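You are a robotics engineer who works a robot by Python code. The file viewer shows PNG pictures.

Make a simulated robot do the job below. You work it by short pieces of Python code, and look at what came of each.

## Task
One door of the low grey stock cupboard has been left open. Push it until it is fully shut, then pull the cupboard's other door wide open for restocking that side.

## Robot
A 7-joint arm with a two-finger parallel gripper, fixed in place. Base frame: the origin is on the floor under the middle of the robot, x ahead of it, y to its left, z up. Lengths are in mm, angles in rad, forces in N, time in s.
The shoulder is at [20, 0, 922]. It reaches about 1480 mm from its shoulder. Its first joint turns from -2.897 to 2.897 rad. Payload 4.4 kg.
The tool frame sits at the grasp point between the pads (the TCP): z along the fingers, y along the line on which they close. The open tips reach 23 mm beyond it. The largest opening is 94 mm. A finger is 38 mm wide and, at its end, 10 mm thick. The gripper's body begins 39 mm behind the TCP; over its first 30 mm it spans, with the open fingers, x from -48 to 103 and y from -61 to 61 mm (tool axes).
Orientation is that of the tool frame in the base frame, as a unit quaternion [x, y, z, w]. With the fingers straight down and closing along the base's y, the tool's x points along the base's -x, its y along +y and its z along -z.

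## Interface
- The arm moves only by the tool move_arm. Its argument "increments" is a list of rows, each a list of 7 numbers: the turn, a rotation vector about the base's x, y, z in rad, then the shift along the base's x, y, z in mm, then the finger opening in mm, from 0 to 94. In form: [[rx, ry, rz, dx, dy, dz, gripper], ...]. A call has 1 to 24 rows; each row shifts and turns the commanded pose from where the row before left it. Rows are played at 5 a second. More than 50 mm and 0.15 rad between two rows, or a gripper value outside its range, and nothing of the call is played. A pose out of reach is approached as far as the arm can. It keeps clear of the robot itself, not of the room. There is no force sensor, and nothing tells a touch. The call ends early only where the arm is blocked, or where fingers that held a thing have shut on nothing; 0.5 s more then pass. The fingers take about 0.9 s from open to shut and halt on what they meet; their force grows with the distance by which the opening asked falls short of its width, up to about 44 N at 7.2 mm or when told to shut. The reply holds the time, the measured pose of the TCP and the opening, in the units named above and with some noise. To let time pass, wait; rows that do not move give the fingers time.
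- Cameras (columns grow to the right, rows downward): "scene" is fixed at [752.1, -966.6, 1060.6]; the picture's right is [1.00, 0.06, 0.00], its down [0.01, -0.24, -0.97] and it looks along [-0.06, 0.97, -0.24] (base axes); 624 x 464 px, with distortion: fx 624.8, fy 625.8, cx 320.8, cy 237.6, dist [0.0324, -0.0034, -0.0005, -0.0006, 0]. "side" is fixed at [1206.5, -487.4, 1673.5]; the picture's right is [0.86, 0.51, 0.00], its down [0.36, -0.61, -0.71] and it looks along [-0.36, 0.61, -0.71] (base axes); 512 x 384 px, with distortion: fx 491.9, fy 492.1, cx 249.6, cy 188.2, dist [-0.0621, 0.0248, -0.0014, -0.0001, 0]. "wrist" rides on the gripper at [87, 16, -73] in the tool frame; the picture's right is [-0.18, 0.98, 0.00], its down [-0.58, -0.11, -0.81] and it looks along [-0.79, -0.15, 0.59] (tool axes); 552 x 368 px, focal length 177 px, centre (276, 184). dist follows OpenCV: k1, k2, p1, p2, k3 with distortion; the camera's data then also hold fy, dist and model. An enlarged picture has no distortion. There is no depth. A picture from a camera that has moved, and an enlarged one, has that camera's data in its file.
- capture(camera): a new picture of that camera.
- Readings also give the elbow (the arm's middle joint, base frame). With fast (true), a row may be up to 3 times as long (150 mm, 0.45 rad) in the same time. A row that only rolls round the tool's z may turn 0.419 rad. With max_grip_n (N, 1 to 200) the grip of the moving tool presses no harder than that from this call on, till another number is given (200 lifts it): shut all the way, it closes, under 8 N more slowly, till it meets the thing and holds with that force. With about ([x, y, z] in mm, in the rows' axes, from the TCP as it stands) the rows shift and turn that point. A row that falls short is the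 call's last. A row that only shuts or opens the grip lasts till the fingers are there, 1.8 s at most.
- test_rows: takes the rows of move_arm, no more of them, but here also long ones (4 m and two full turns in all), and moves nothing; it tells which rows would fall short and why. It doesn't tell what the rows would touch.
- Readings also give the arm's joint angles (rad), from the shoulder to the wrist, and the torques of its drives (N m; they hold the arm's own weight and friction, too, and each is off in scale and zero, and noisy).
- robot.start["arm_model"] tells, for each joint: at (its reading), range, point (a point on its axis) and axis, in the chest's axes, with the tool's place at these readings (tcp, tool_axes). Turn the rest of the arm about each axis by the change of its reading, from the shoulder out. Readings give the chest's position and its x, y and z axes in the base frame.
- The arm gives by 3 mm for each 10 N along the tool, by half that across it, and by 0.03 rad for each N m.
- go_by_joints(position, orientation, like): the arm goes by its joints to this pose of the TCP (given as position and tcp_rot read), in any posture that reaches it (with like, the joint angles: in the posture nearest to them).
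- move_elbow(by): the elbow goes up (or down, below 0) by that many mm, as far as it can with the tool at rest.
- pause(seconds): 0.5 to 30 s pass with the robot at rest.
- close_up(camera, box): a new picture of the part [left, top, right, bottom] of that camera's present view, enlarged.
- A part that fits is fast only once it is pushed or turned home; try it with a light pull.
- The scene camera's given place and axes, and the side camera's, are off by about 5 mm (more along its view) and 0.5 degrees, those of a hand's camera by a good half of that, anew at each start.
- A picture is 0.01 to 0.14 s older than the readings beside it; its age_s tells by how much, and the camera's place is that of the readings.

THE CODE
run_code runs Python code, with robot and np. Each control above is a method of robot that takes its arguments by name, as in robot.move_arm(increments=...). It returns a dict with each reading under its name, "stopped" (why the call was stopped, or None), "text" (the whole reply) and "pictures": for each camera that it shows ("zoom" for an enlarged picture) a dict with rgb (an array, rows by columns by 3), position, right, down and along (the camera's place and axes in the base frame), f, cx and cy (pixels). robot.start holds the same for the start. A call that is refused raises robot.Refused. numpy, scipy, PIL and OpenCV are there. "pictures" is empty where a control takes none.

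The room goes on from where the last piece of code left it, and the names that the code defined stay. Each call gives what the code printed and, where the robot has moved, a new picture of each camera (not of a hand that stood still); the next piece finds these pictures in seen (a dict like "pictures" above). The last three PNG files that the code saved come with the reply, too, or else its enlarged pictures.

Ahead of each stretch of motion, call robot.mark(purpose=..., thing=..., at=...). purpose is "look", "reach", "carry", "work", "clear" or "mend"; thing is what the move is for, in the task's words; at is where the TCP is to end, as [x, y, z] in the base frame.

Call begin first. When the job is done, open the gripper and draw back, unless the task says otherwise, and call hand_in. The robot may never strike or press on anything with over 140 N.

Request:
begin()

```text
The code runs in /workdir/runs/start0.
time_s: 0.0
position: [550.5, 465.6, 891.6]
tcp_rot: [0.0, 1.0, 0.0, 0.001]
finger_gap: 94.1
joint angles: [-0.723, 0.141, 0.422, 1.887, -0.002, 0.693, 0.724]
joint torques: [-5.36, -50.64, -43.77, -15.37, -0.53, 0.09, -0.26]
elbow: [224.6, 178.5, 1517.2]
chest position: [-0.5, -0.7, 923.2]
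chest axes: [[1.0, -0.0002, 0.0], [0.0002, 1.0, 0.0], [0.0, 0.0, 1.0]]
at 0 s; pictures: scene, wrist, side
```

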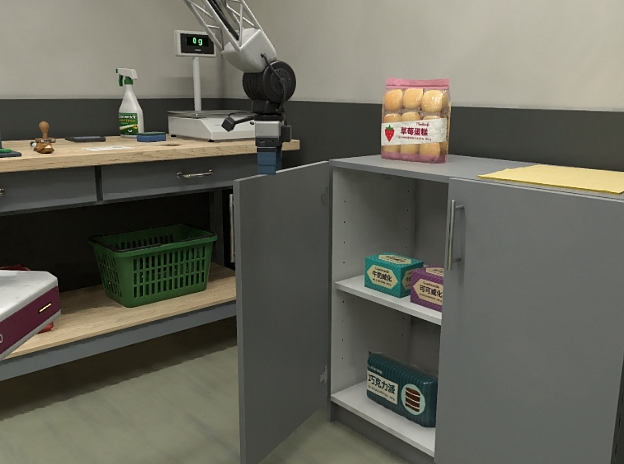

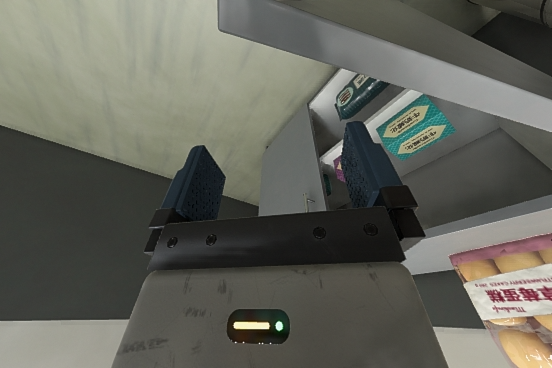

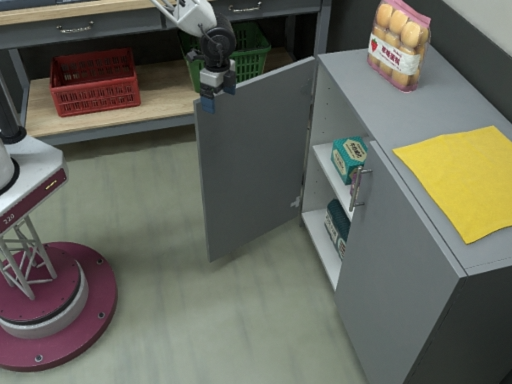

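```python
import json
print({k:v for k,v in robot.start.items() if k not in('pictures',)})
for k,p in robot.start['pictures'].items():
    print(k,{a:b for a,b in p.items() if a!='rgb'})
from PIL import Image
for k,p in robot.start['pictures'].items():
    im=Image.fromarray(p['rgb']); im.resize((im.width*2,im.height*2),Image.LANCZOS).save(f'{k}0.png')
```

```text
{'stopped': None, 'text': 'time_s: 0.0\nposition: [550.5, 465.6, 891.6]\ntcp_rot: [0.0, 1.0, 0.0, 0.001]\nfinger_gap: 94.1\njoint angles: [-0.723, 0.141, 0.422, 1.887, -0.002, 0.693, 0.724]\njoint torques: [-5.36, -50.64, -43.77, -15.37, -0.53, 0.09, -0.26]\nelbow: [224.6, 178.5, 1517.2]\nchest position: [-0.5, -0.7, 923.2]\nchest axes: [[1.0, -0.0002, 0.0], [0.0002, 1.0, 0.0], [0.0, 0.0, 1.0]]', 'time_s': 0.0, 'position': [550.5, 465.6, 891.6], 'tcp_rot': [0.0, 1.0, 0.0, 0.001], 'finger_gap': 94.1, 'joint angles': [-0.723, 0.141, 0.422, 1.887, -0.002, 0.693, 0.724], 'joint torques': [-5.36, -50.64, -43.77, -15.37, -0.53, 0.09, -0.26], 'elbow': [224.6, 178.5, 1517.2], 'chest position': [-0.5, -0.7, 923.2], 'chest axes': [[1.0, -0.0002, 0.0], [0.0002, 1.0, 0.0], [0.0, 0.0, 1.0]], 'arm_model': {'at': [-0.72187, 0.14085, 0.42185, 1.88583, -0.00175, 0.69202, 0.72379], 'range': [[-2.86234, 2.86234], [-1.46608, 2.05949], [-0.45379, 1.65806], [0.03491, 2.56563], [-2.86234, 2.86234], [-2.00713, 2.00713], [-3.00197, 3.00197]], 'point': [[20.0, 0.0, -221.9], [20.0, 0.0, 0.0], [55.6, 31.3, 334.7], [222.0, 177.8, 594.4], [346.0, 287.0, 472.1], [549.5, 466.1, 145.6], [549.6, 466.1, 75.6]], 'axis': [[0.0, 0.0, -1.0], [-0.6607, 0.7506, 0.0], [-0.6607, 0.7506, 0.0], [-0.6607, 0.7506, 0.0], [0.4795, 0.4221, -0.7693], [-0.6617, 0.7497, -0.0011], [0.0014, -0.0002, -1.0]], 'slides': [False, False, False, False, False, False, False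], 'tcp': [549.8, 466.1, -31.4], 'tool_axes': [[-1.0, 0.0007, -0.0014], [0.0007, 1.0, -0.0002], [0.0014, -0.0002, -1.0]]}}
scene {'position': array([ 752.1, -966.6, 1060.6]), 'right': array([0.9983, 0.0591, 0.    ]), 'down': array([ 0.0141, -0.2373, -0.9713]), 'along': array([-0.0574,  0.9696, -0.2377]), 'f': 624.8, 'cx': 320.8, 'cy': 237.6, 'fy': 625.8, 'dist': array([ 0.0324, -0.0034, -0.0005, -0.0006,  0.    ]), 'model': 'radial', 'age_s': 0.056}
wrist {'position': array([463.4, 482.5, 963. ]), 'right': array([1.850e-01, 9.827e-01, 3.000e-04]), 'down': array([ 0.5808, -0.1096,  0.8066]), 'along': array([ 0.7927, -0.1491, -0.5911]), 'f': 176.8, 'cx': 276.0, 'cy': 184.0, 'age_s': 0.033}
side {'position': array([1206.5, -487.4, 1673.5]), 'right': array([0.8599, 0.5105, 0.    ]), 'down': array([ 0.3603, -0.6068, -0.7085]), 'along': array([-0.3617,  0.6092, -0.7057]), 'f': 491.9, 'cx': 249.6, 'cy': 188.2, 'fy': 492.1, 'dist': array([-0.0621,  0.0248, -0.0014, -0.0001,  0.    ]), 'model': 'radial', 'age_s': 0.095}
at 0 s; pictures: scene0.png, wrist0.png, side0.png
```

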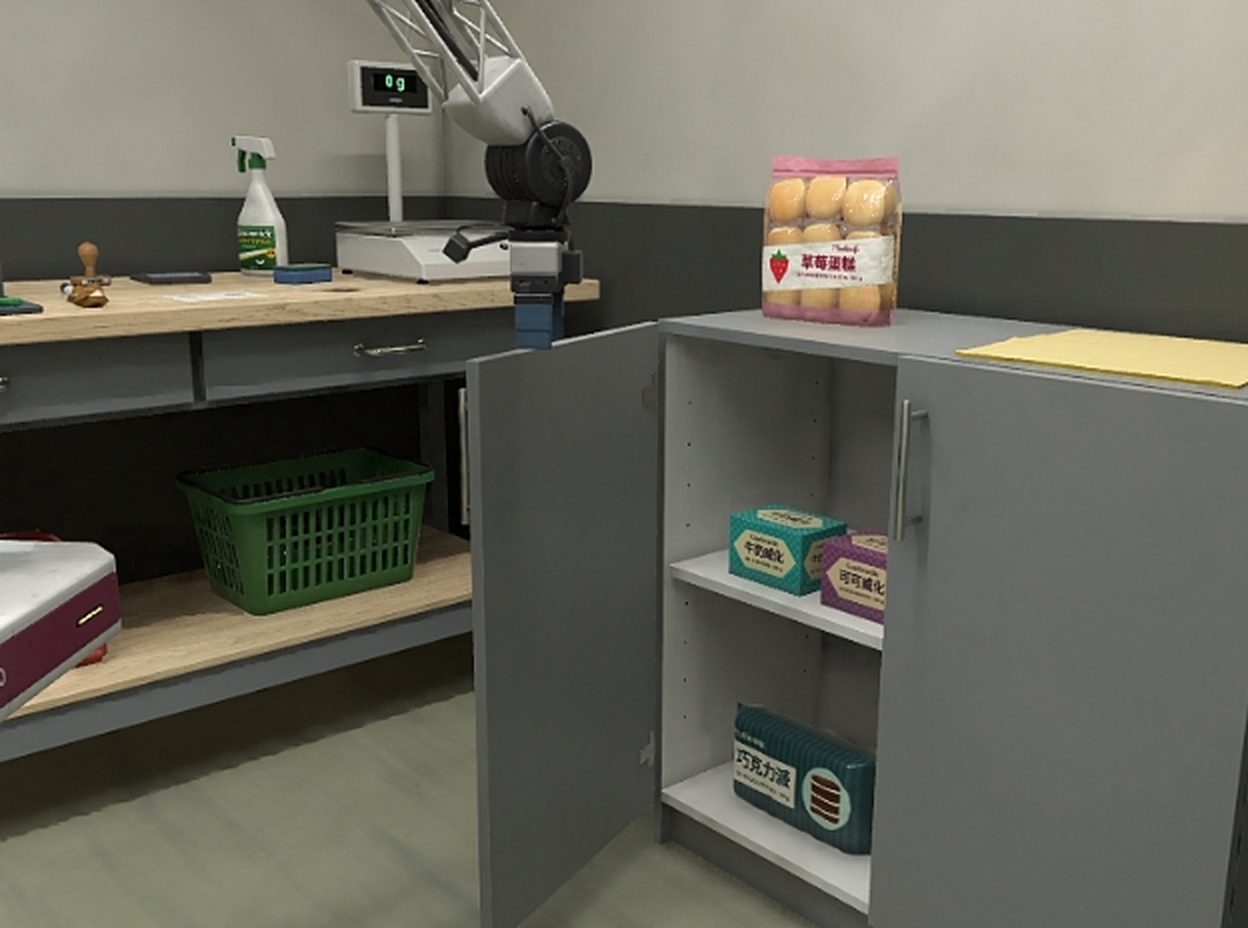

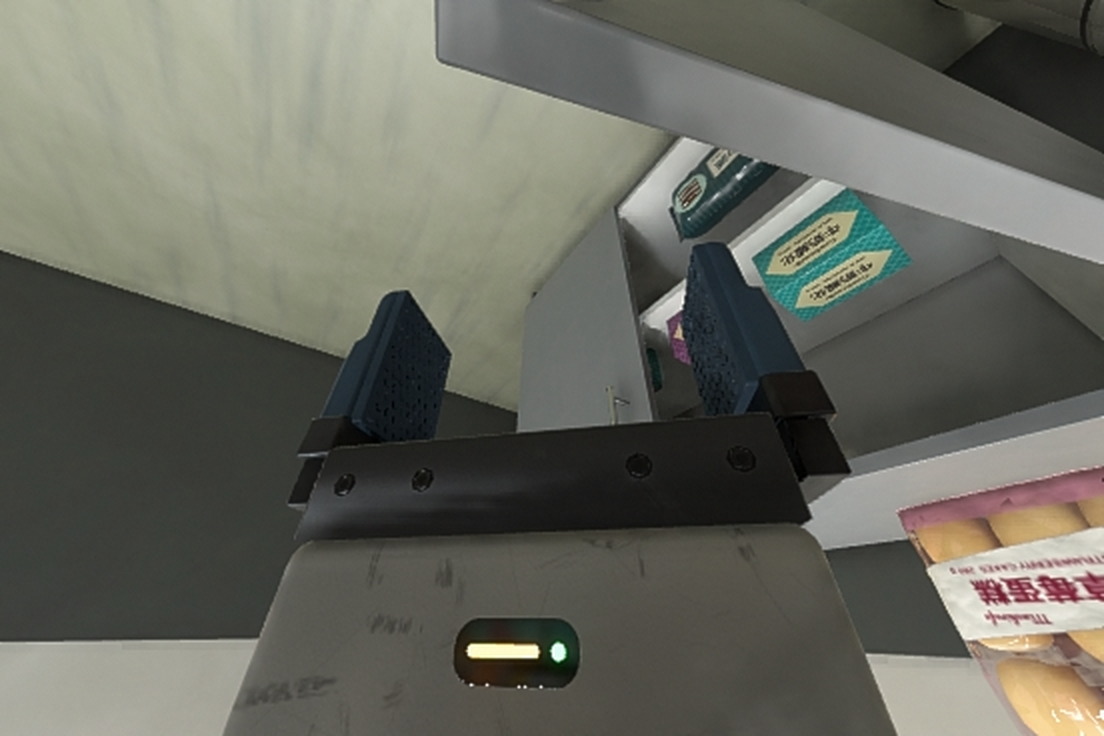

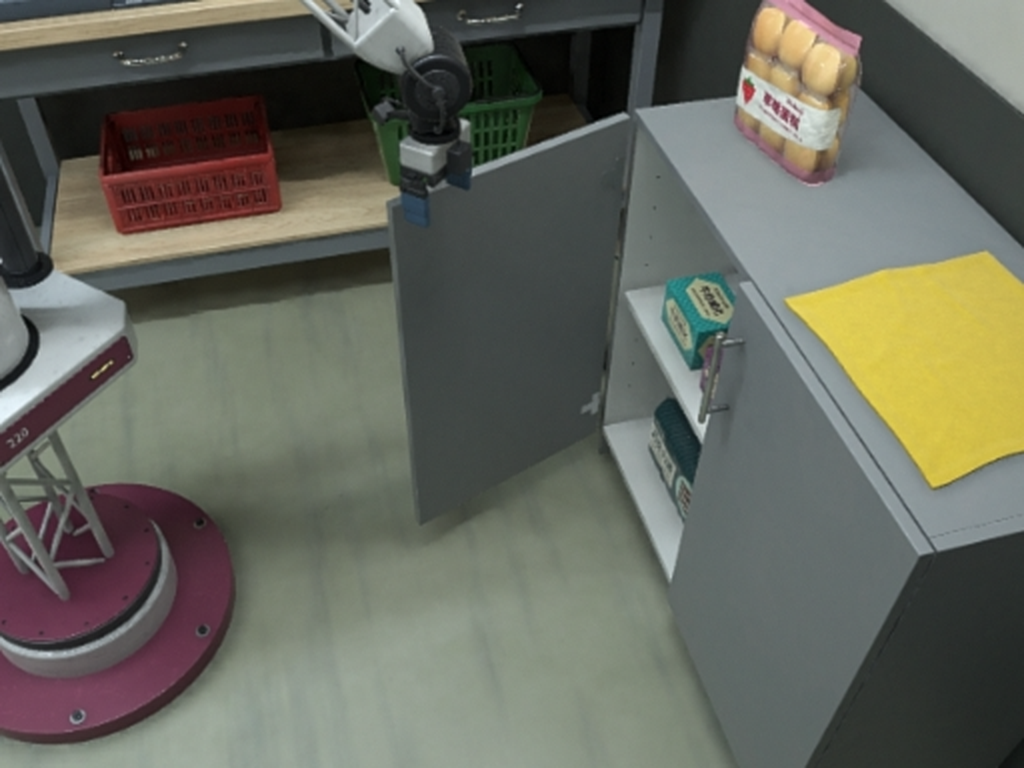

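```python
Z={}
def cu(name,cam,box):
    r=robot.close_up(camera=cam,box=box)
    p=r['pictures']['zoom']; Z[name]=p
    Image.fromarray(p['rgb']).save(name+'.png')
    print(name,p['rgb'].shape,{a:b for a,b in p.items() if a!='rgb'})
cu('a','scene',[210,140,350,280])
cu('b','side',[185,40,335,150])
cu('c','scene',[400,160,520,280])
```

```text
a (458, 624, 3) {'position': array([ 752.1, -966.6, 1060.6]), 'right': array([0.9983, 0.0591, 0.    ]), 'down': array([ 0.0141, -0.2373, -0.9713]), 'along': array([-0.0574,  0.9696, -0.2377]), 'f': 2051.8, 'cx': 445.5, 'cy': 319.5, 'age_s': 0.056}
b (384, 512, 3) {'position': array([1206.5, -487.4, 1673.5]), 'right': array([0.8599, 0.5105, 0.    ]), 'down': array([ 0.3603, -0.6068, -0.7085]), 'along': array([-0.3617,  0.6092, -0.7057]), 'f': 1668.5, 'cx': 220.3, 'cy': 509.3, 'age_s': 0.095}
c (458, 624, 3) {'position': array([ 752.1, -966.6, 1060.6]), 'right': array([0.9983, 0.0591, 0.    ]), 'down': array([ 0.0141, -0.2373, -0.9713]), 'along': array([-0.0574,  0.9696, -0.2377]), 'f': 2394.0, 'cx': -220.3, 'cy': 296.3, 'age_s': 0.056}
at 0 s; pictures: a.png, b.png, c.png
```

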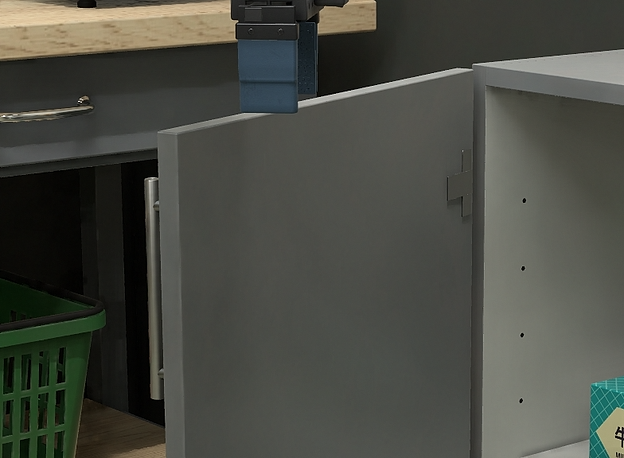

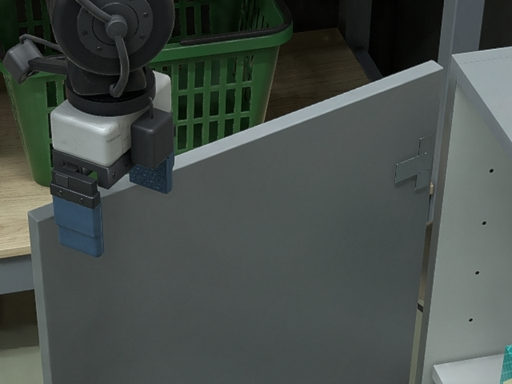

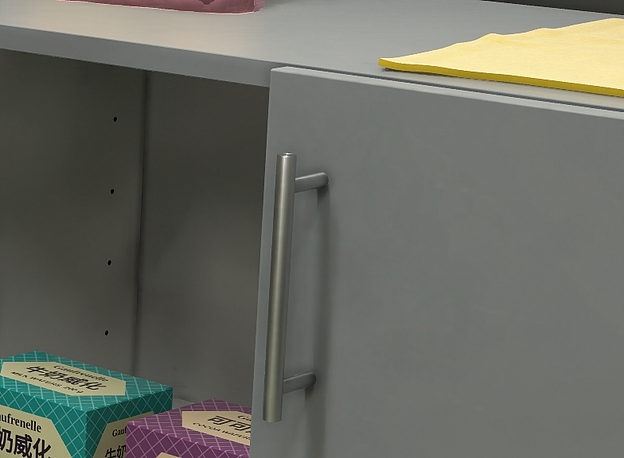

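```python
cu('d','side',[320,130,420,220])
cu('e','side',[412,230,512,320])
cu('f','scene',[500,150,624,270])
```

```text
d (384, 512, 3) {'position': array([1206.5, -487.4, 1673.5]), 'right': array([0.8599, 0.5105, 0.    ]), 'down': array([ 0.3603, -0.6068, -0.7085]), 'along': array([-0.3617,  0.6092, -0.7057]), 'f': 2083.6, 'cx': -257.1, 'cy': 247.7, 'age_s': 0.095}
e (384, 512, 3) {'position': array([1206.5, -487.4, 1673.5]), 'right': array([0.8599, 0.5105, 0.    ]), 'down': array([ 0.3603, -0.6068, -0.7085]), 'along': array([-0.3617,  0.6092, -0.7057]), 'f': 2039.6, 'cx': -616.5, 'cy': -175.0, 'age_s': 0.095}
f (458, 624, 3) {'position': array([ 752.1, -966.6, 1060.6]), 'right': array([0.9983, 0.0591, 0.    ]), 'down': array([ 0.0141, -0.2373, -0.9713]), 'along': array([-0.0574,  0.9696, -0.2377]), 'f': 2399.0, 'cx': -609.4, 'cy': 334.4, 'age_s': 0.056}
at 0 s; pictures: d.png, e.png, f.png
```

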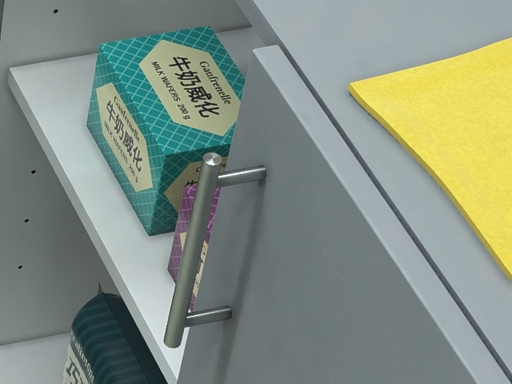

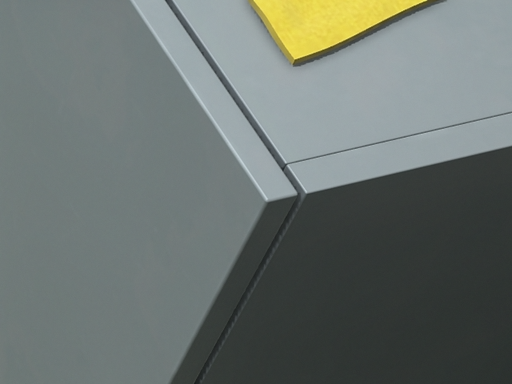

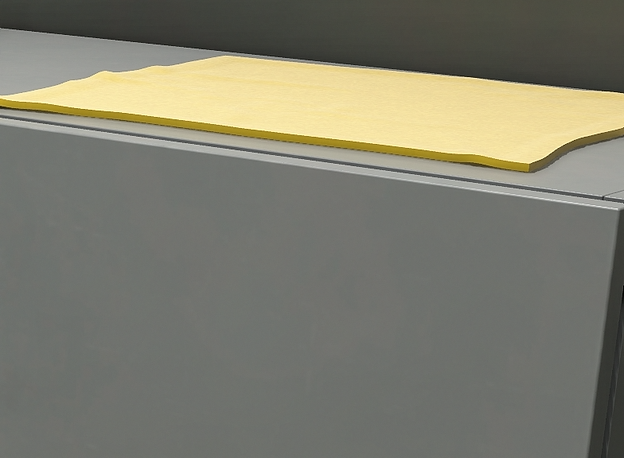

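```python
import cv2
np.set_printoptions(precision=1,suppress=True)
S=robot.start['pictures']
def ray(p,u,v):
    fy=p.get('fy',p['f'])
    if 'dist' in p:
        K=np.array([[p['f'],0,p['cx']],[0,fy,p['cy']],[0,0,1]])
        x,y=cv2.undistortPoints(np.array([[[u,v]]],float),K,np.array(p['dist']))[0,0]
    else: x,y=(u-p['cx'])/p['f'],(v-p['cy'])/fy
    d=np.array(p['right'])*x+np.array(p['down'])*y+np.array(p['along'])
    return np.array(p['position'],float),d/np.linalg.norm(d)
def tri(*obs):
    A=np.zeros((3,3));b=np.zeros(3);rs=[ray(*o) for o in obs]
    for o,d in rs:
        M=np.eye(3)-np.outer(d,d);A+=M;b+=M@o
    X=np.linalg.solve(A,b)
    return X,[round(float(np.linalg.norm(np.cross(X-o,d))),1) for o,d in rs]
def onz(p,u,v,z):
    o,d=ray(p,u,v);return o+d*(z-o[2])/d[2]
def proj(p,X):
    d=np.array(X,float)-p['position'];c=np.array([d@p['right'],d@p['down'],d@p['along']])
    fy=p.get('fy',p['f'])
    if 'dist' in p:
        K=np.array([[p['f'],0,p['cx']],[0,fy,p['cy']],[0,0,1]])
        return cv2.projectPoints(c[None],np.zeros(3),np.zeros(3),K,np.array(p['dist']))[0][0,0]
    return np.array([p['cx']+p['f']*c[0]/c[2],p['cy']+fy*c[1]/c[2]])
a,b,c,d,e,f=[Z[k] for k in 'abcdef']
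print('L free top outer',tri((a,157,131),(b,28,211)))
print('L free top inner',tri((a,177,134),(b,37,221)))
print('L free top inner w',tri((a,177,134),(b,37,221),(S['wrist'],219,30)))
print('L hinge top outer',tri((a,457,68),(b,432,60)))
print('L hinge top inner',tri((a,473,70),(b,442,68)))
print('carcass top left',tri((a,474,65),(b,452,54)))
print('R free top outer',tri((c,271,69),(d,253,50)))
print('R free top inner',tri((c,289,66),(d,278,45)))
print('R handle top',tri((c,287,154),(d,212,159)))
print('R handle bot',tri((c,272,420),(d,173,343)))
print('R post top',tri((c,324,180),(d,264,173)))
print('R post bot',tri((c,311,380),(d,229,313)))
print('R hinge top outer',tri((f,618,210),(e,267,202)))
for z in (840,850,860):
    print(z,onz(S['wrist'],219,30,z),onz(S['wrist'],551,131,z))
print('finger tip',tri((a,297,113),(b,101,257)))
```

```text
L free top outer (array([462.9, 448.7, 848.9]), [3.3, 3.3])
L free top inner (array([478.2, 440.9, 848.4]), [3.8, 3.8])
L free top inner w (array([479.1, 446.2, 846.9]), [1.9, 6.7, 5.6])
L hinge top outer (array([651. , 851.6, 847.4]), [4.5, 4.5])
L hinge top inner (array([665.4, 843.9, 846.7]), [4.7, 4.7])
carcass top left (array([664.6, 868.6, 848.6]), [5.4, 5.4])
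R free top outer (array([968.6, 538.9, 844. ]), [2.9, 2.9])
R free top inner (array([980.9, 550.3, 844.6]), [3.5, 3.5])
R handle top (array([972.2, 479.4, 800.8]), [2.7, 2.7])
R handle bot (array([971.9, 480.2, 632.1]), [2.2, 2.2])
R post top (array([999.7, 507. , 779.8]), [2.9, 2.9])
R post bot (array([998.7, 506.9, 651.2]), [2.7, 2.7])
R hinge top outer (array([1284.6,  227.1,  840.1]), [1.3, 1.3])
840 [485.  447.3 840. ] [597.3 691.2 840. ]
850 [483.2 450.1 850. ] [586.4 674.2 850. ]
860 [481.5 453.  860. ] [575.5 657.2 860. ]
finger tip (array([568. , 404.1, 868.5]), [3.1, 3.1])
at 0 s; pictures: none, as the robot has not moved
```

```python
from scipy.spatial.transform import Rotation as Rot
rad=np.radians
R0=np.diag([-1.,1,-1])
def Rt(az,th): return Rot.from_euler('z',az,degrees=True).as_matrix()@Rot.from_euler('y',-th,degrees=True).as_matrix()@R0
def dirv(a): return np.array([np.cos(rad(a)),np.sin(rad(a)),0])
UP=np.array([0,0,1.])
cur=[np.array(robot.start['position']),Rot.from_quat(robot.start['tcp_rot']).as_matrix()]
def mkrows(poses,start=None):
    p,R=start or cur;rows=[]
    for q,Q,g in poses:
        rows.append([*map(float,Rot.from_matrix(Q@R.T).as_rotvec()),*map(float,q-p),float(g)]);p,R=q,Q
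    return rows
def bez(P,t):
    P=[np.array(x,float) for x in P]
    while len(P)>1:P=[(1-t)*x+t*y for x,y in zip(P[:-1],P[1:])]
    return P[0]
def ease(t): t=np.clip(t,0,1);return t*t*(3-2*t)
HL=np.array([652,856,0.]);HR=np.array([1285,230,0.])
def Lp(az,r,n,z): return HL+r*dirv(az-90)-n*dirv(az)+z*UP   # az: push direction
def Rp(az,r,n,z): return HR+r*dirv(az+90)-n*dirv(az)+z*UP
def boxpts(x,y,z,k=6): return np.array(np.meshgrid(np.linspace(*x,k),np.linspace(*y,k),np.linspace(*z,k))).reshape(3,-1).T
def hand(g):
    return np.vstack([boxpts((-19,19),(g/2,g/2+12),(-20,23)),boxpts((-19,19),(-g/2-12,-g/2),(-20,23)),
      boxpts((-21,21),(g/2,g/2+15),(-39,-20)),boxpts((-21,21),(-g/2-15,-g/2),(-39,-20)),
      boxpts((-28,28),(-61,61),(-105,-39),9),boxpts((-49,-28),(-22,22),(-85,-44)),boxpts((65,110),(-8,42),(-100,-52)),boxpts((-52,52),(-52,52),(-230,-125))])
def dbox(P,lo,hi): return np.linalg.norm(np.maximum(np.maximum(np.array(lo)-P,P-np.array(hi)),0),axis=1).min()
def clr(p,R,g,H,az,s):
    W=hand(g)@R.T+p-H;L=np.c_[W@dirv(az+s*90),-W@dirv(az),W[:,2]]
    return round(dbox(L,(0,-18,60),(446,0,848))),round(dbox(L,(394,0,630),(407,46,802)))
N=12;reach=[]
for i in range(1,N+1):
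    t=ease(i/N)
    p=bez([cur[0],Lp(-25,370,-20,925),Lp(-25,305,100,925),Lp(-25,300,50,795)],t)
    reach.append((p,Rt(-25*t,45*t),max(0,94*(1-i/7))))
    print(p,clr(*reach[-1][:2],94 if i<8 else 30,HL,-25,-1))
print(np.abs(np.array(mkrows(reach))).max(0))
for th in (60,50):
    T=[reach[3],reach[7],reach[-1]]+[(Lp(az,300,30,795),Rt(az,45),0) for az in (-25,0,22,45)]
    T+=[(Lp(45,360,110,780),Rt(45,th),50),(Rp(45,400,39,740),Rt(45,th),50)]+[(Rp(az,400,39,740),Rt(az,th),50) for az in range(55,156,10)]
    print(th,robot.test_rows(increments=mkrows(T))['text'])
```

```text
[548.3 468.4 893.5] (25, 83)
[541.7 476.9 898.4] (27, 87)
[530.7 491.3 904.4] (31, 93)
[516.  511.3 909.2] (35, 85)
[499.4 534.9 910. ] (34, 80)
[483.6 559.1 904.6] (35, 74)
[471.8 580.5 891.7] (33, 61)
[465.9 596.  871.6] (31, 67)
[466.4 604.5 846.8] (31, 64)
[471.4 606.9 821.8] (28, 65)
[477.2 606.1 802.5] (23, 55)
[479.9 605.2 795. ] (20, 49)
[ 0.   0.1  0.1 16.6 24.2 25.  80.6]
60 would fall short: row 20 (row 20: joint 6 at its end (1 is at the shoulder); short by 65.0 mm and 0.157 rad; no clear posture reaches the last pose from here)
50 would fall short: row 20 (row 20: joint 5, 6 at its end (1 is at the shoulder); short by 12.0 mm and 0.052 rad; no clear posture reaches the last pose from here; it does with the tool turned by [0.052, -0.436, -0.279] rad about the base axes)
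at 0 s; pictures: scene, wrist, side
```

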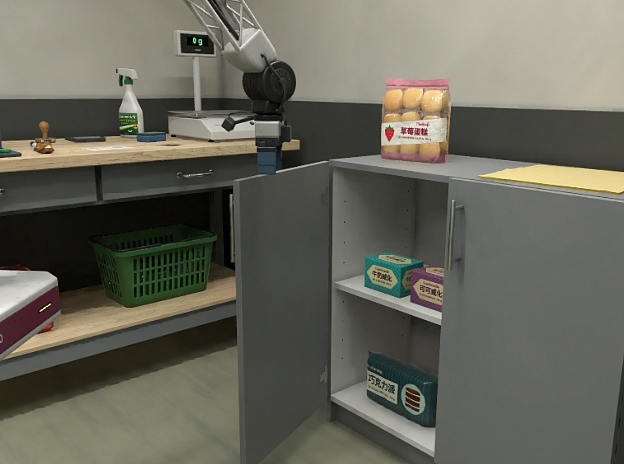

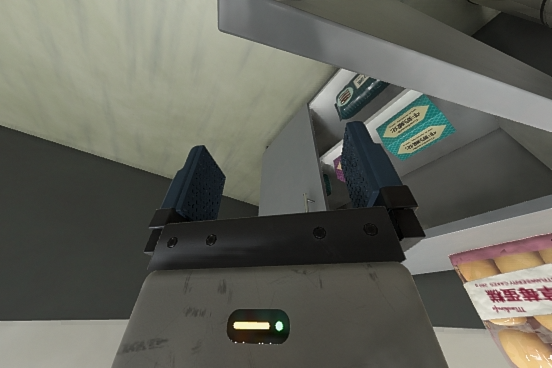

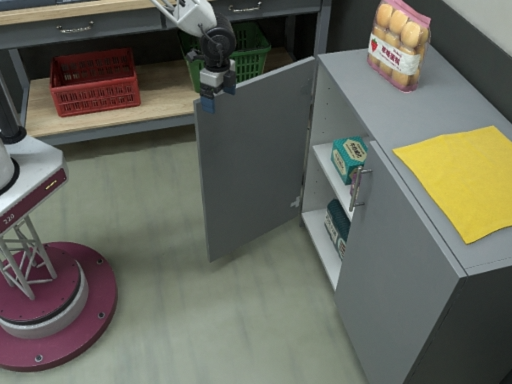

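```python
def go(poses,**k):
    global cur,last
    last=robot.move_arm(increments=mkrows(poses),**k)
    cur=[poses[-1][0],poses[-1][1]]
    print(last['text']);print('aim',cur[0],'stopped',last['stopped'])
    return last
robot.mark(purpose='reach',thing='open door of the cupboard',at=reach[-1][0].tolist())
r1=go(reach)
```

```text
time_s: 2.9
position: [480.6, 604.9, 795.4]
tcp_rot: [0.199, 0.903, -0.083, 0.373]
finger_gap: 0.0
joint angles: [-1.086, 0.218, 0.691, 1.67, -1.11, 0.906, 2.395]
joint torques: [-5.84, -58.15, -47.59, -12.78, -1.0, 0.63, -0.32]
elbow: [189.4, 326.1, 1422.7]
joints allow a turn about the tool's z of: [0.698, -5.411]
chest position: [-0.5, -0.7, 923.2]
chest axes: [[1.0, 0.0, 0.0], [0.0, 1.0, 0.0], [0.0, 0.0, 1.0]]
aim [479.9 605.2 795. ] stopped None
at 3 s; pictures: scene, wrist, side
```

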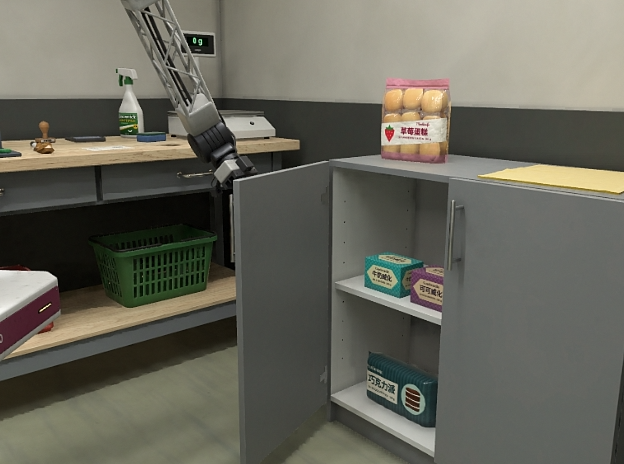

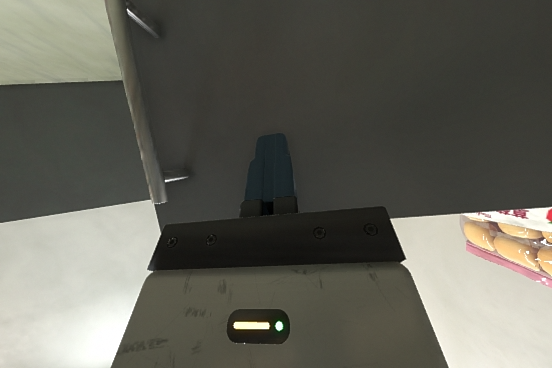

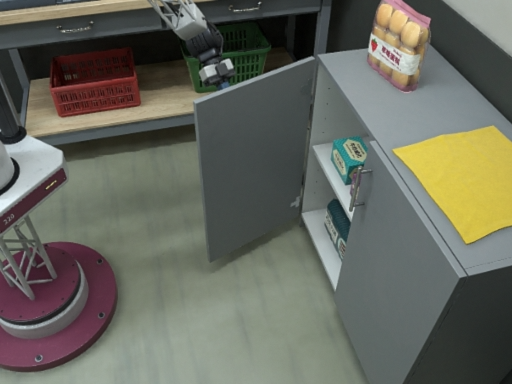

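```python
W1=seen['wrist']
def trap(N,a=4,b=6):
    v=np.array([min(1,(i+.5)/a,(N-i-.5)/b) for i in range(N)]);return np.cumsum(v)/v.sum()
push=[]
L=20+300*rad(69)
for s in trap(24,5,7)*L:
    if s<20: push.append((Lp(-25,300,50-s,795),Rt(-25,45),0))
    else:
        az=-25+np.degrees((s-20)/300);push.append((Lp(az,300,30,795),Rt(az,45),0))
robot.mark(purpose='work',thing='open door of the cupboard',at=push[-1][0].tolist())
r2=go(push)
cu('g','side',[300,90,420,220])
cu('h','scene',[370,150,490,280])
```

```text
time_s: 8.0
position: [838.6, 619.0, 794.8]
tcp_rot: [-0.345, 0.858, 0.143, 0.354]
finger_gap: 0.0
joint angles: [-0.632, 0.169, 1.164, 0.946, -2.314, -0.127, 2.225]
joint torques: [-5.96, -66.61, -57.56, -19.52, -0.32, 0.66, -0.31]
elbow: [339.9, 234.9, 1288.7]
joints allow a turn about the tool's z of: [2.443, -5.76]
chest position: [-0.5, -0.7, 923.2]
chest axes: [[1.0, 0.0, 0.0], [0.0, 1.0, 0.0], [0.0, 0.0, 1.0]]
aim [838.8 619.4 795. ] stopped None
g (384, 512, 3) {'position': array([1206.5, -487.4, 1673.5]), 'right': array([0.9, 0.5, 0. ]), 'down': array([ 0.4, -0.6, -0.7]), 'along': array([-0.4,  0.6, -0.7]), 'f': 1441.4, 'cx': -69.9, 'cy': 289.7, 'age_s': 0.048}
h (458, 624, 3) {'position': array([ 752.1, -966.6, 1060.6]), 'right': array([1. , 0.1, 0. ]), 'down': array([ 0. , -0.2, -1. ]), 'along': array([-0.1,  1. , -0.2]), 'f': 2209.1, 'cx': -73.6, 'cy': 308.8, 'age_s': 0.076}
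at 8 s; pictures: scene, wrist, side, g.png, h.png
```

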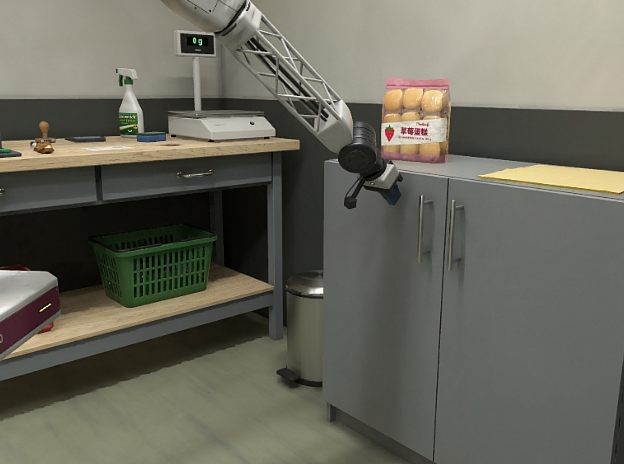

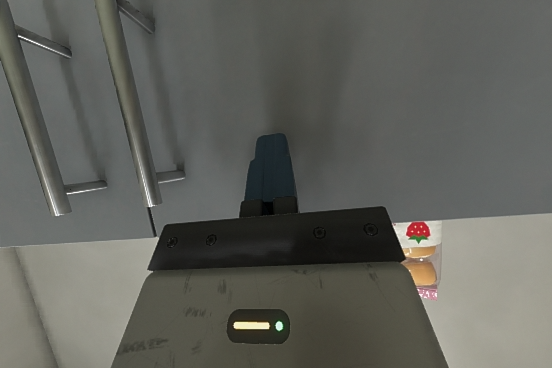

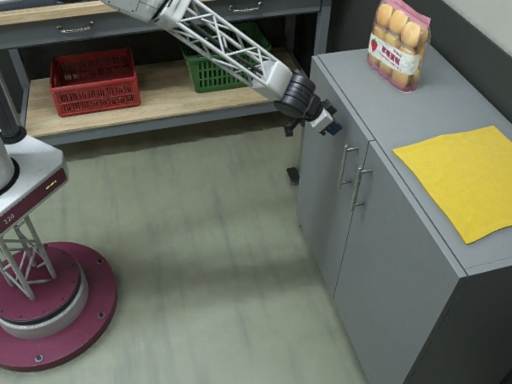

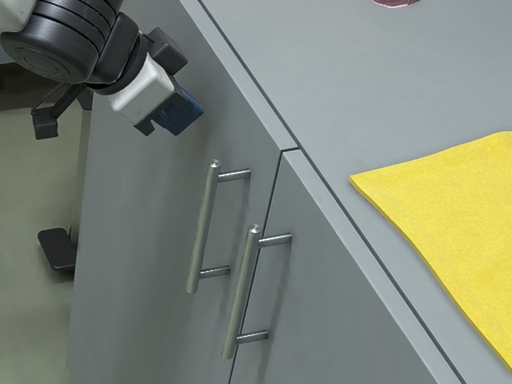

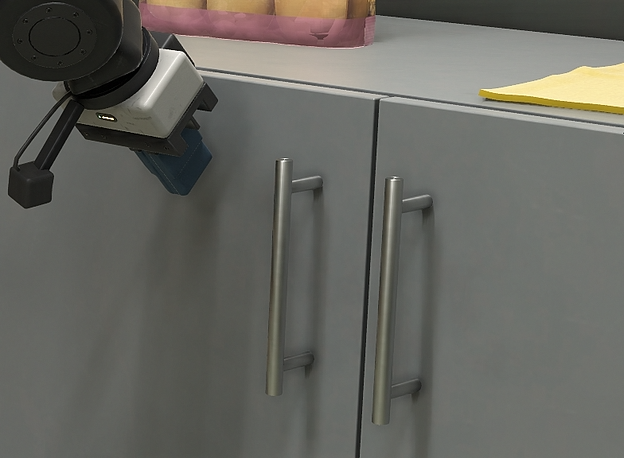

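```python
W2=seen['wrist']
cu('i','side',[335,115,410,172])
cu('j','wrist',[0,110,210,250])
cu('k','wrist',[0,0,210,140])
```

```text
i (384, 512, 3) {'position': array([1206.5, -487.4, 1673.5]), 'right': array([0.9, 0.5, 0. ]), 'down': array([ 0.4, -0.6, -0.7]), 'along': array([-0.4,  0.6, -0.7]), 'f': 3290.6, 'cx': -570.7, 'cy': 492.5, 'age_s': 0.048}
j (368, 552, 3) {'position': array([745.7, 552.8, 783.7]), 'right': array([-0.6,  0.8,  0.1]), 'down': array([-0. , -0.2,  1. ]), 'along': array([0.8, 0.6, 0.1]), 'f': 464.7, 'cx': 725.5, 'cy': 194.5, 'age_s': 0.019}
k (368, 552, 3) {'position': array([745.7, 552.8, 783.7]), 'right': array([-0.6,  0.8,  0.1]), 'down': array([-0. , -0.2,  1. ]), 'along': array([0.8, 0.6, 0.1]), 'f': 464.7, 'cx': 725.5, 'cy': 483.7, 'age_s': 0.019}
at 8 s; pictures: i.png, j.png, k.png
```

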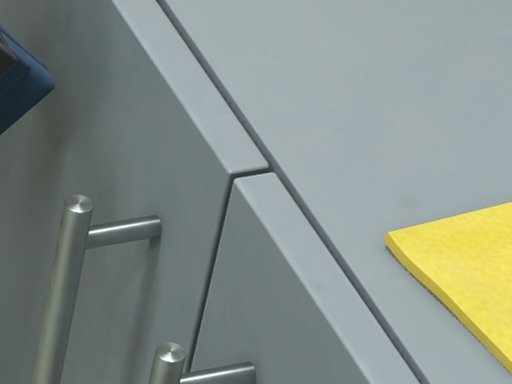

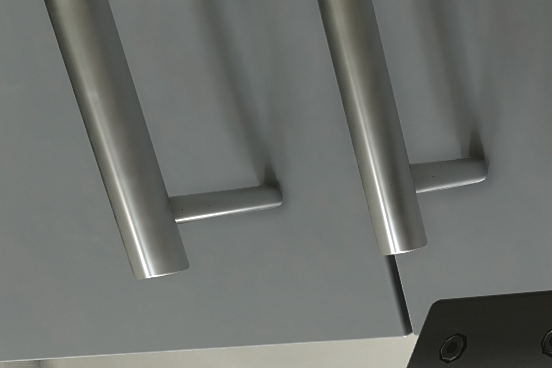

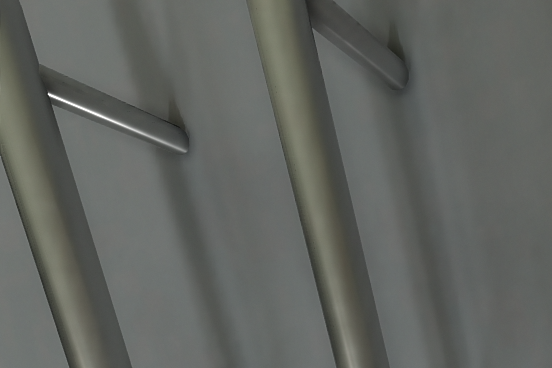

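```python
from scipy.optimize import least_squares
g,h,i_,j,k=[Z[x] for x in 'ghijk']
print('R top',tri((h,393,179),(i_,170,352),(j,162,273)))
print('L top',tri((h,284,160),(i_,79,204),(j,404,248)))
print('R post',tri((c,324,180),(d,264,173),(j,277,195)))
print('R post b',tri((c,311,380),(d,229,313),(k,184,140)))
P2=np.array(r2['position']);R2=Rot.from_quat(r2['tcp_rot']).as_matrix()
for y in (-10,10):
  for x in(-19,19): print(x,y,proj(i_,P2+R2@[x,y,23]),proj(g,P2+R2@[x,y,23]),proj(h,P2+R2@[x,y,23]),proj(W2,P2+R2@[x,y,23]))
# structure: centre (x,y), az, W, ztop, handle offset, standoff, zh_top, zh_bot, zp_top, zp_bot, azL
def pts(s):
    C=np.array([s[0],s[1],0]);az=s[2];u=dirv(az-90);n=-dirv(az);W,zt,ho,so,z1,z2,z3,z4,aL=s[3:12]
    F=lambda a,b,z:C+a*u+b*n+z*UP
    hl=F(-W,0,0);G=lambda r,b,z:hl+r*dirv(aL-90)-b*dirv(aL)+z*UP
    return dict(Rf=F(1.5,0,zt),Rh=F(W,0,zt),Lh=F(-W,0,zt),Rt=F(ho,so,z1),Rb=F(ho,so,z2),Lt=F(-ho,so,z1),Rp=F(ho,0,z3),Rq=F(ho,0,z4),Lp=F(-ho,0,z3),Lq=F(-ho,0,z4),
      Oo=G(W-1.5,0,zt),Oi=G(W-1.5,-18,zt),Ot=G(W-ho,so,z1),Op=G(W-ho,0,z3),Oq=G(W-ho,0,z4),f0=np.array([569.,409,869]))
obs=[('Rf',0,c,271,69),('Rf',1,d,253,50),('Rf',2,j,405,335),('Rh',0,f,618,210),('Rh',1,e,267,202),('Lh',0,a,457,68),('Lh',1,b,432,60),
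('Rt',0,c,287,154),('Rt',1,i_,170,352),('Rt',2,j,162,273),('Rb',0,c,272,420),('Rb',1,d,173,341),('Lt',0,h,284,160),('Lt',1,i_,79,204),('Lt',2,j,404,248),
('Rp',0,c,324,180),('Rp',1,d,264,173),('Rp',2,j,275,195),('Rq',0,c,311,380),('Rq',1,d,229,313),('Rq',2,k,182,139),('Lp',2,j,480,169),('Lq',2,k,399,76),
('Oo',0,a,157,131),('Oo',1,b,28,211),('Oi',0,a,177,134),('Oi',1,b,37,221),('Oi',2,S['wrist'],218,30),('Ot',2,W1,160,202),('Op',2,W1,186,175),('Oq',2,W1,157,35),
('f0',0,a,297,113),('f0',1,b,101,257)]
def res(x):
    P=pts(x);out=[]
    for nm,ci,p,u,v in obs:
        q=x[12+6*ci:18+6*ci];A=np.array([p['right'],p['down'],p['along']])
        cc=Rot.from_rotvec(q[3:]).apply(A@(P[nm]-p['position'])-q[:3])
        sg=np.hypot(1.2,(1.2 if nm in('f0','Lh') or ci==2 else .5)*p['f']/cc[2])
        out+=[(p['cx']+p['f']*cc[0]/cc[2]-u)/sg,(p['cy']+p['f']*cc[1]/cc[2]-v)/sg]
    for ci,m in enumerate((1,1,.6)): out+=list(x[12+6*ci:18+6*ci]/(m*np.array([3.5,3.5,6,.006,.006,.006])))
    return np.array(out)
x0=np.r_[968,543,45.4,445,845,45,39,800,632,780,651,-25,np.zeros(18)]
sol=least_squares(res,x0,x_scale='jac');print(sol.x[:12],sol.cost,np.sqrt(np.diag(np.linalg.inv(sol.jac.T@sol.jac)))[:12])
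PP=pts(sol.x);print({k_:PP[k_] for k_ in('Rt','Rh','Lt','Lh','Rf')})
o_,d1=ray(j,104,180);_,d2=ray(j,160,165);print('bar dia',np.linalg.norm(np.cross(d1,d2))*np.linalg.norm(PP['Rt']-o_))
```

```text
R top (array([971.9, 485.1, 800.9]), [4.3, 3.8, 5.6])
L top (array([906. , 549.7, 801.2]), [4.5, 3.3, 4.5])
R post (array([1000.1,  511.9,  781.1]), [4.6, 4.3, 6.2])
R post b (array([1000.4,  510.9,  652.9]), [4.2, 5.1, 7.1])
-19 -10 [74.1 83.9] [212.5 110.7] [213.8 148.3] [268.4 170.4]
19 -10 [  7.7 141.2] [183.5 135.8] [187.3 189. ] [255.6 132.7]
-19 10 [57.5 56.4] [205.3  98.7] [193.5 144.8] [292.8 167.4]
19 10 [ -8.1 113.5] [176.6 123.7] [167.1 185.1] [286.2 127.9]
[968.6 543.2  45.1 447.6 847.5  46.4  38.7 804.1 636.7 784.  655.2 -25.1] 8.627733744599448 [1.4 1.2 0.2 1.4 1.  0.4 0.5 1.1 1.5 1.2 1.3 0.2]
{'Rt': array([974.2, 483. , 804.1]), 'Rh': array([1285.6,  227.1,  847.5]), 'Lt': array([908.4, 548.6, 804.1]), 'Lh': array([651.7, 859.3, 847.5]), 'Rf': array([969.7, 542.1, 847.5])}
bar dia 12.137361525945943
at 8 s; pictures: none, as the robot has not moved
```

```python
HR=np.array([*PP['Rh'][:2],0]);HL=np.array([*PP['Lh'][:2],0]);AZ=sol.x[2];RH=sol.x[3]-sol.x[5]
NG=41;ZG=742;TH=58
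N=16;toh=[]
for i in range(1,N+1):
    t=trap(N,3,6)[i-1]
    p=bez([cur[0],Rp(AZ,590,140,790),Rp(AZ,RH,160,755),Rp(AZ,RH,110,ZG+5),Rp(AZ,RH,NG,ZG)],t)
    w=ease(t/.75)
    toh.append((p,Rt(44+(AZ-44)*w,45+(TH-45)*w),min(44,max(0,(i-1)*11))))
    print(p,clr(*toh[-1],HL,AZ,-1),clr(*toh[-1],HR,AZ,1))
print(np.abs(np.array(mkrows(toh))).max(0))
T=toh[1::2]+[(Rp(AZ+a_,RH,NG,ZG),Rt(AZ+a_,TH),0) for a_ in (10,20,30,40,50,60,70,80,90,95)]+[(Rp(AZ+95,RH,120,ZG+40),Rt(AZ+95,TH-10),44)]
print(robot.test_rows(increments=mkrows(T))['text'])
```

```text
[835.  614.9 794.7] (14, 45) (101, 130)
[826.2 600.8 793.3] (30, 51) (107, 129)
[819.4 575.1 789.8] (53, 52) (115, 123)
[821.4 543.3 784.3] (74, 36) (107, 113)
[831.4 513.1 778. ] (88, 43) (99, 93)
[846.6 486.8 771.4] (96, 52) (98, 73)
[864.8 466.2 765. ] (98, 52) (98, 58)
[884.2 452.2 759.1] (94, 50) (94, 49)
[903.5 445.5 754. ] (86, 49) (86, 40)
[922.  446.  749.8] (72, 50) (72, 27)
[938.  452.2 746.7] (57, 50) (57, 15)
[950.5 460.8 744.7] (44, 50) (42, 14)
[960.1 469.2 743.4] (32, 40) (29, 15)
[966.9 475.8 742.6] (24, 34) (19, 15)
[971.1 480.  742.1] (19, 30) (13, 10)
[972.5 481.4 742. ] (18, 29) (11, 8)
[ 0.   0.   0.  19.4 31.8  6.6 44. ]
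every row is in reach
at 8 s; pictures: scene, wrist, side
```

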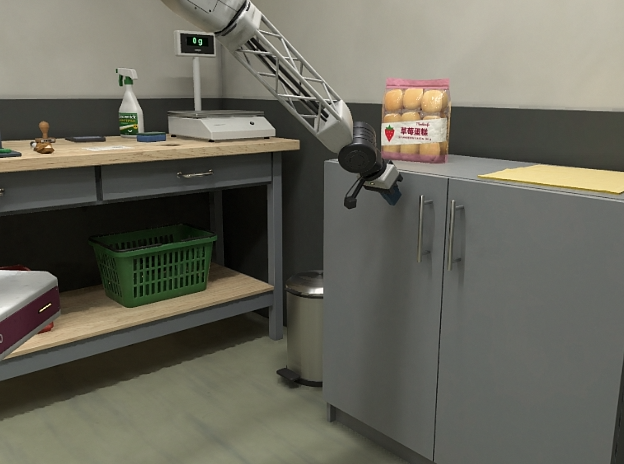

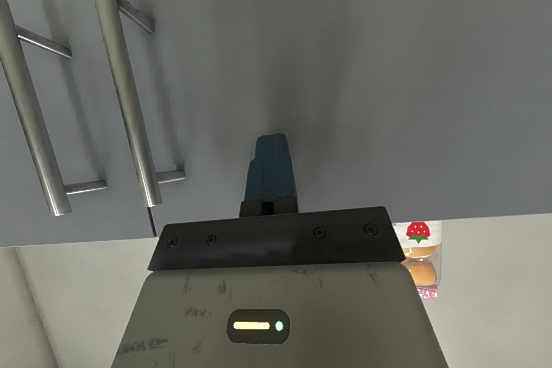

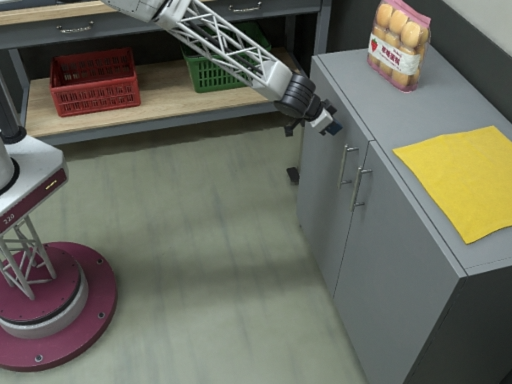

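```python
robot.mark(purpose='reach',thing="handle of the cupboard's other door",at=toh[-1][0].tolist())
r3=go(toh)
cu('l','side',[310,130,410,220])
cu('m','scene',[390,170,500,280])
```

```text
time_s: 11.6
position: [973.0, 481.8, 742.6]
tcp_rot: [-0.336, 0.808, 0.186, 0.446]
finger_gap: 43.7
joint angles: [-0.417, 0.23, 1.365, 0.663, -1.29, -0.326, 1.07]
joint torques: [-5.22, -67.86, -57.79, -19.53, -0.24, -0.39, -0.23]
elbow: [399.6, 167.9, 1193.2]
joints allow a turn about the tool's z of: [2.443, -4.538]
chest position: [-0.5, -0.7, 923.2]
chest axes: [[1.0, 0.0, 0.0], [0.0, 1.0, 0.0], [0.0, 0.0, 1.0]]
aim [972.5 481.4 742. ] stopped None
l (384, 512, 3) {'position': array([1206.5, -487.4, 1673.5]), 'right': array([0.9, 0.5, 0. ]), 'down': array([ 0.4, -0.6, -0.7]), 'along': array([-0.4,  0.6, -0.7]), 'f': 2085.5, 'cx': -214.7, 'cy': 248.0, 'age_s': 0.053}
m (458, 624, 3) {'position': array([ 752.1, -966.6, 1060.6]), 'right': array([1. , 0.1, 0. ]), 'down': array([ 0. , -0.2, -1. ]), 'along': array([-0.1,  1. , -0.2]), 'f': 2610.9, 'cx': -206.1, 'cy': 281.7, 'age_s': 0.08}
at 12 s; pictures: scene, wrist, side, l.png, m.png
```

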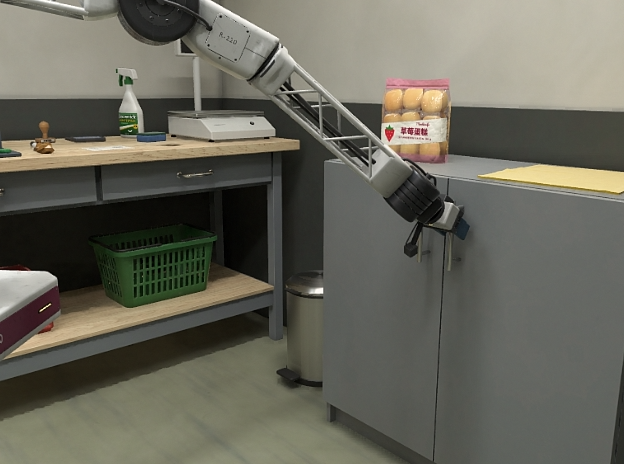

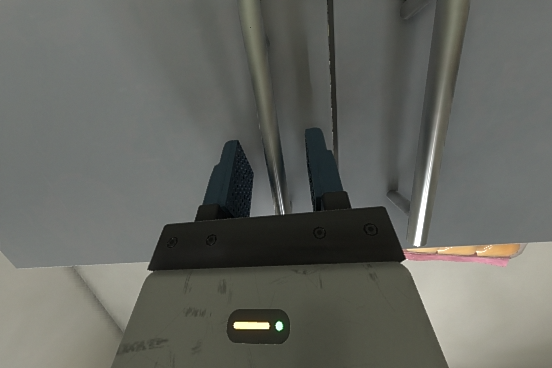

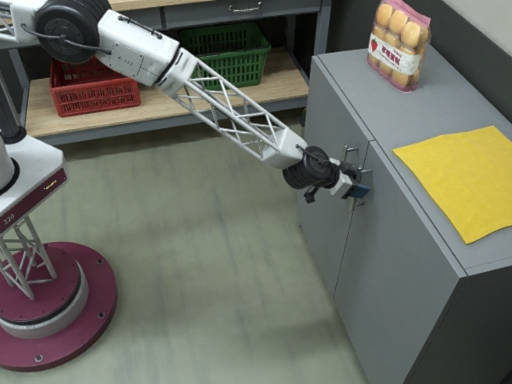

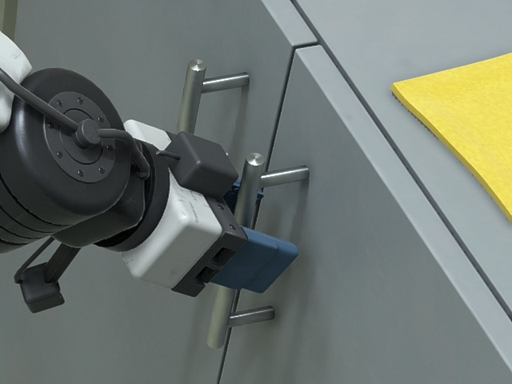

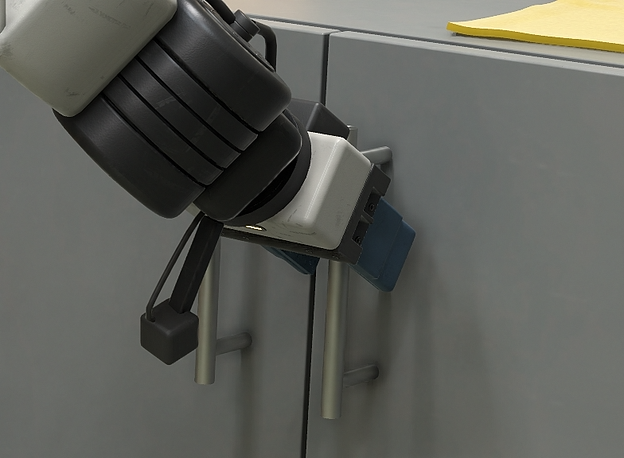

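```python
r4=go([(cur[0],cur[1],0)])
if 7<r4['finger_gap']<14 and not r4['stopped']:
    pull=[(Rp(AZ+a_,RH,NG,ZG),Rt(AZ+a_,TH),0) for a_ in 91*trap(24,5,5)]
    print(np.abs(np.array(mkrows(pull))).max(0))
    robot.mark(purpose='work',thing="the cupboard's other door",at=pull[-1][0].tolist())
    r5=go(pull)
```

```text
time_s: 12.6
position: [972.6, 480.9, 740.9]
tcp_rot: [-0.337, 0.808, 0.186, 0.446]
finger_gap: 12.2
joint angles: [-0.417, 0.229, 1.367, 0.665, -1.288, -0.326, 1.068]
joint torques: [-4.62, -71.32, -62.86, -21.51, -1.72, 0.45, -0.37]
elbow: [398.1, 171.0, 1194.3]
joints allow a turn about the tool's z of: [2.443, -4.538]
chest position: [-0.5, -0.7, 923.2]
chest axes: [[1.0, 0.0, 0.0], [0.0, 1.0, 0.0], [0.0, 0.0, 1.0]]
aim [972.5 481.4 742. ] stopped None
[ 0.   0.   0.1 20.5 33.7  0.   0. ]
time_s: 17.9
position: [1037.0, -91.3, 741.6]
tcp_rot: [0.81, -0.326, -0.452, -0.182]
finger_gap: 12.2
joint angles: [0.171, 0.775, 0.88, 0.408, -2.604, -1.951, 0.56]
joint torques: [-4.62, -86.42, -57.29, -19.53, -1.07, -0.74, 0.04]
elbow: [581.2, -96.9, 1087.4]
joints allow a turn about the tool's z of: [2.443, -3.491]
chest position: [-0.5, -0.7, 923.2]
chest axes: [[1.0, -0.0001, 0.0], [0.0001, 1.0, 0.0], [0.0, 0.0, 1.0]]
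aim [1036.8  -90.3  742. ] stopped None
at 18 s; pictures: scene, wrist, side
```

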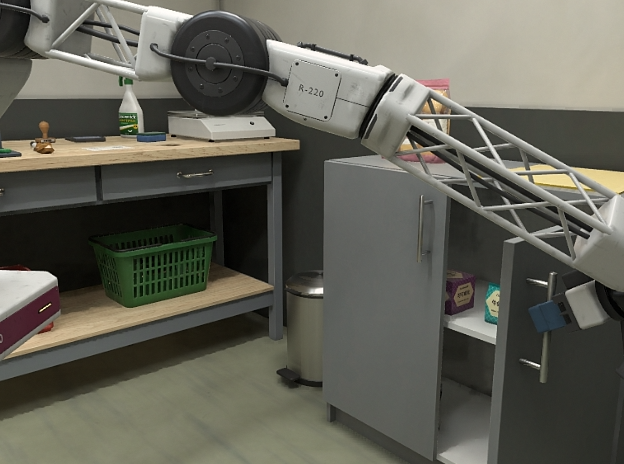

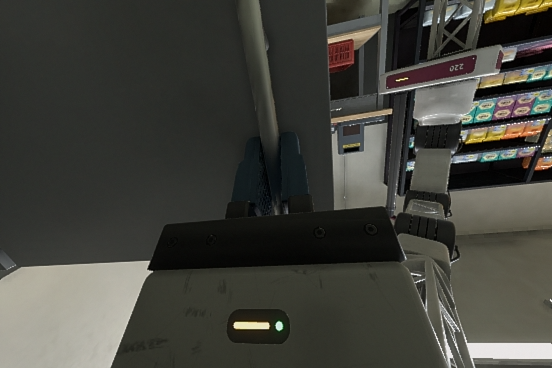

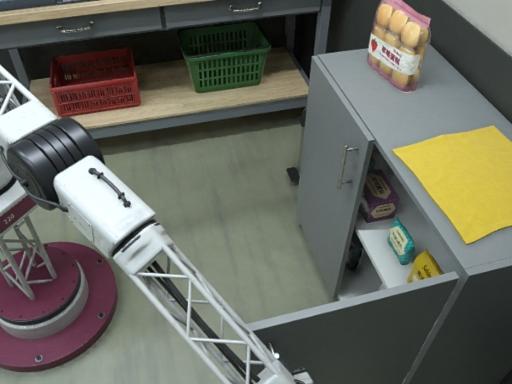

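```python
sd=seen['side']
A_=onz(sd,455,272,843);B_=onz(sd,255,323,843);print(A_,B_,'open',np.degrees(np.arctan2(*(B_-A_)[[1,0]]))%360-(AZ+90))
AO=AZ+91;back=[]
for t in trap(9,3,3):
    p=bez([cur[0],Rp(AO,RH,115,ZG+35),Rp(AO,RH+25,165,880)],t)
    back.append((p,Rt(AO-12*t*t,TH-16*t),50));print(p,clr(*back[-1],HR,AO,1))
print(robot.test_rows(increments=mkrows(back))['text'])
```

```text
[1270.8  235.   843. ] [973.3 -74.7 843. ] open 91.06759606338437
[1039.8  -93.1  744. ] (15, 12)
[1048.2 -101.7  750.6] (27, 18)
[1061.3 -116.   763.8] (46, 17)
[1075.2 -133.3  783. ] (67, 28)
[1087.2 -150.6  806. ] (87, 47)
[1097.3 -168.   832.8] (105, 72)
[1104.2 -182.6  858. ] (119, 97)
[1107.7 -191.4  874.3] (128, 113)
[1108.8 -194.3  880. ] (132, 118)
every row is in reach
at 18 s; pictures: scene, wrist, side
```

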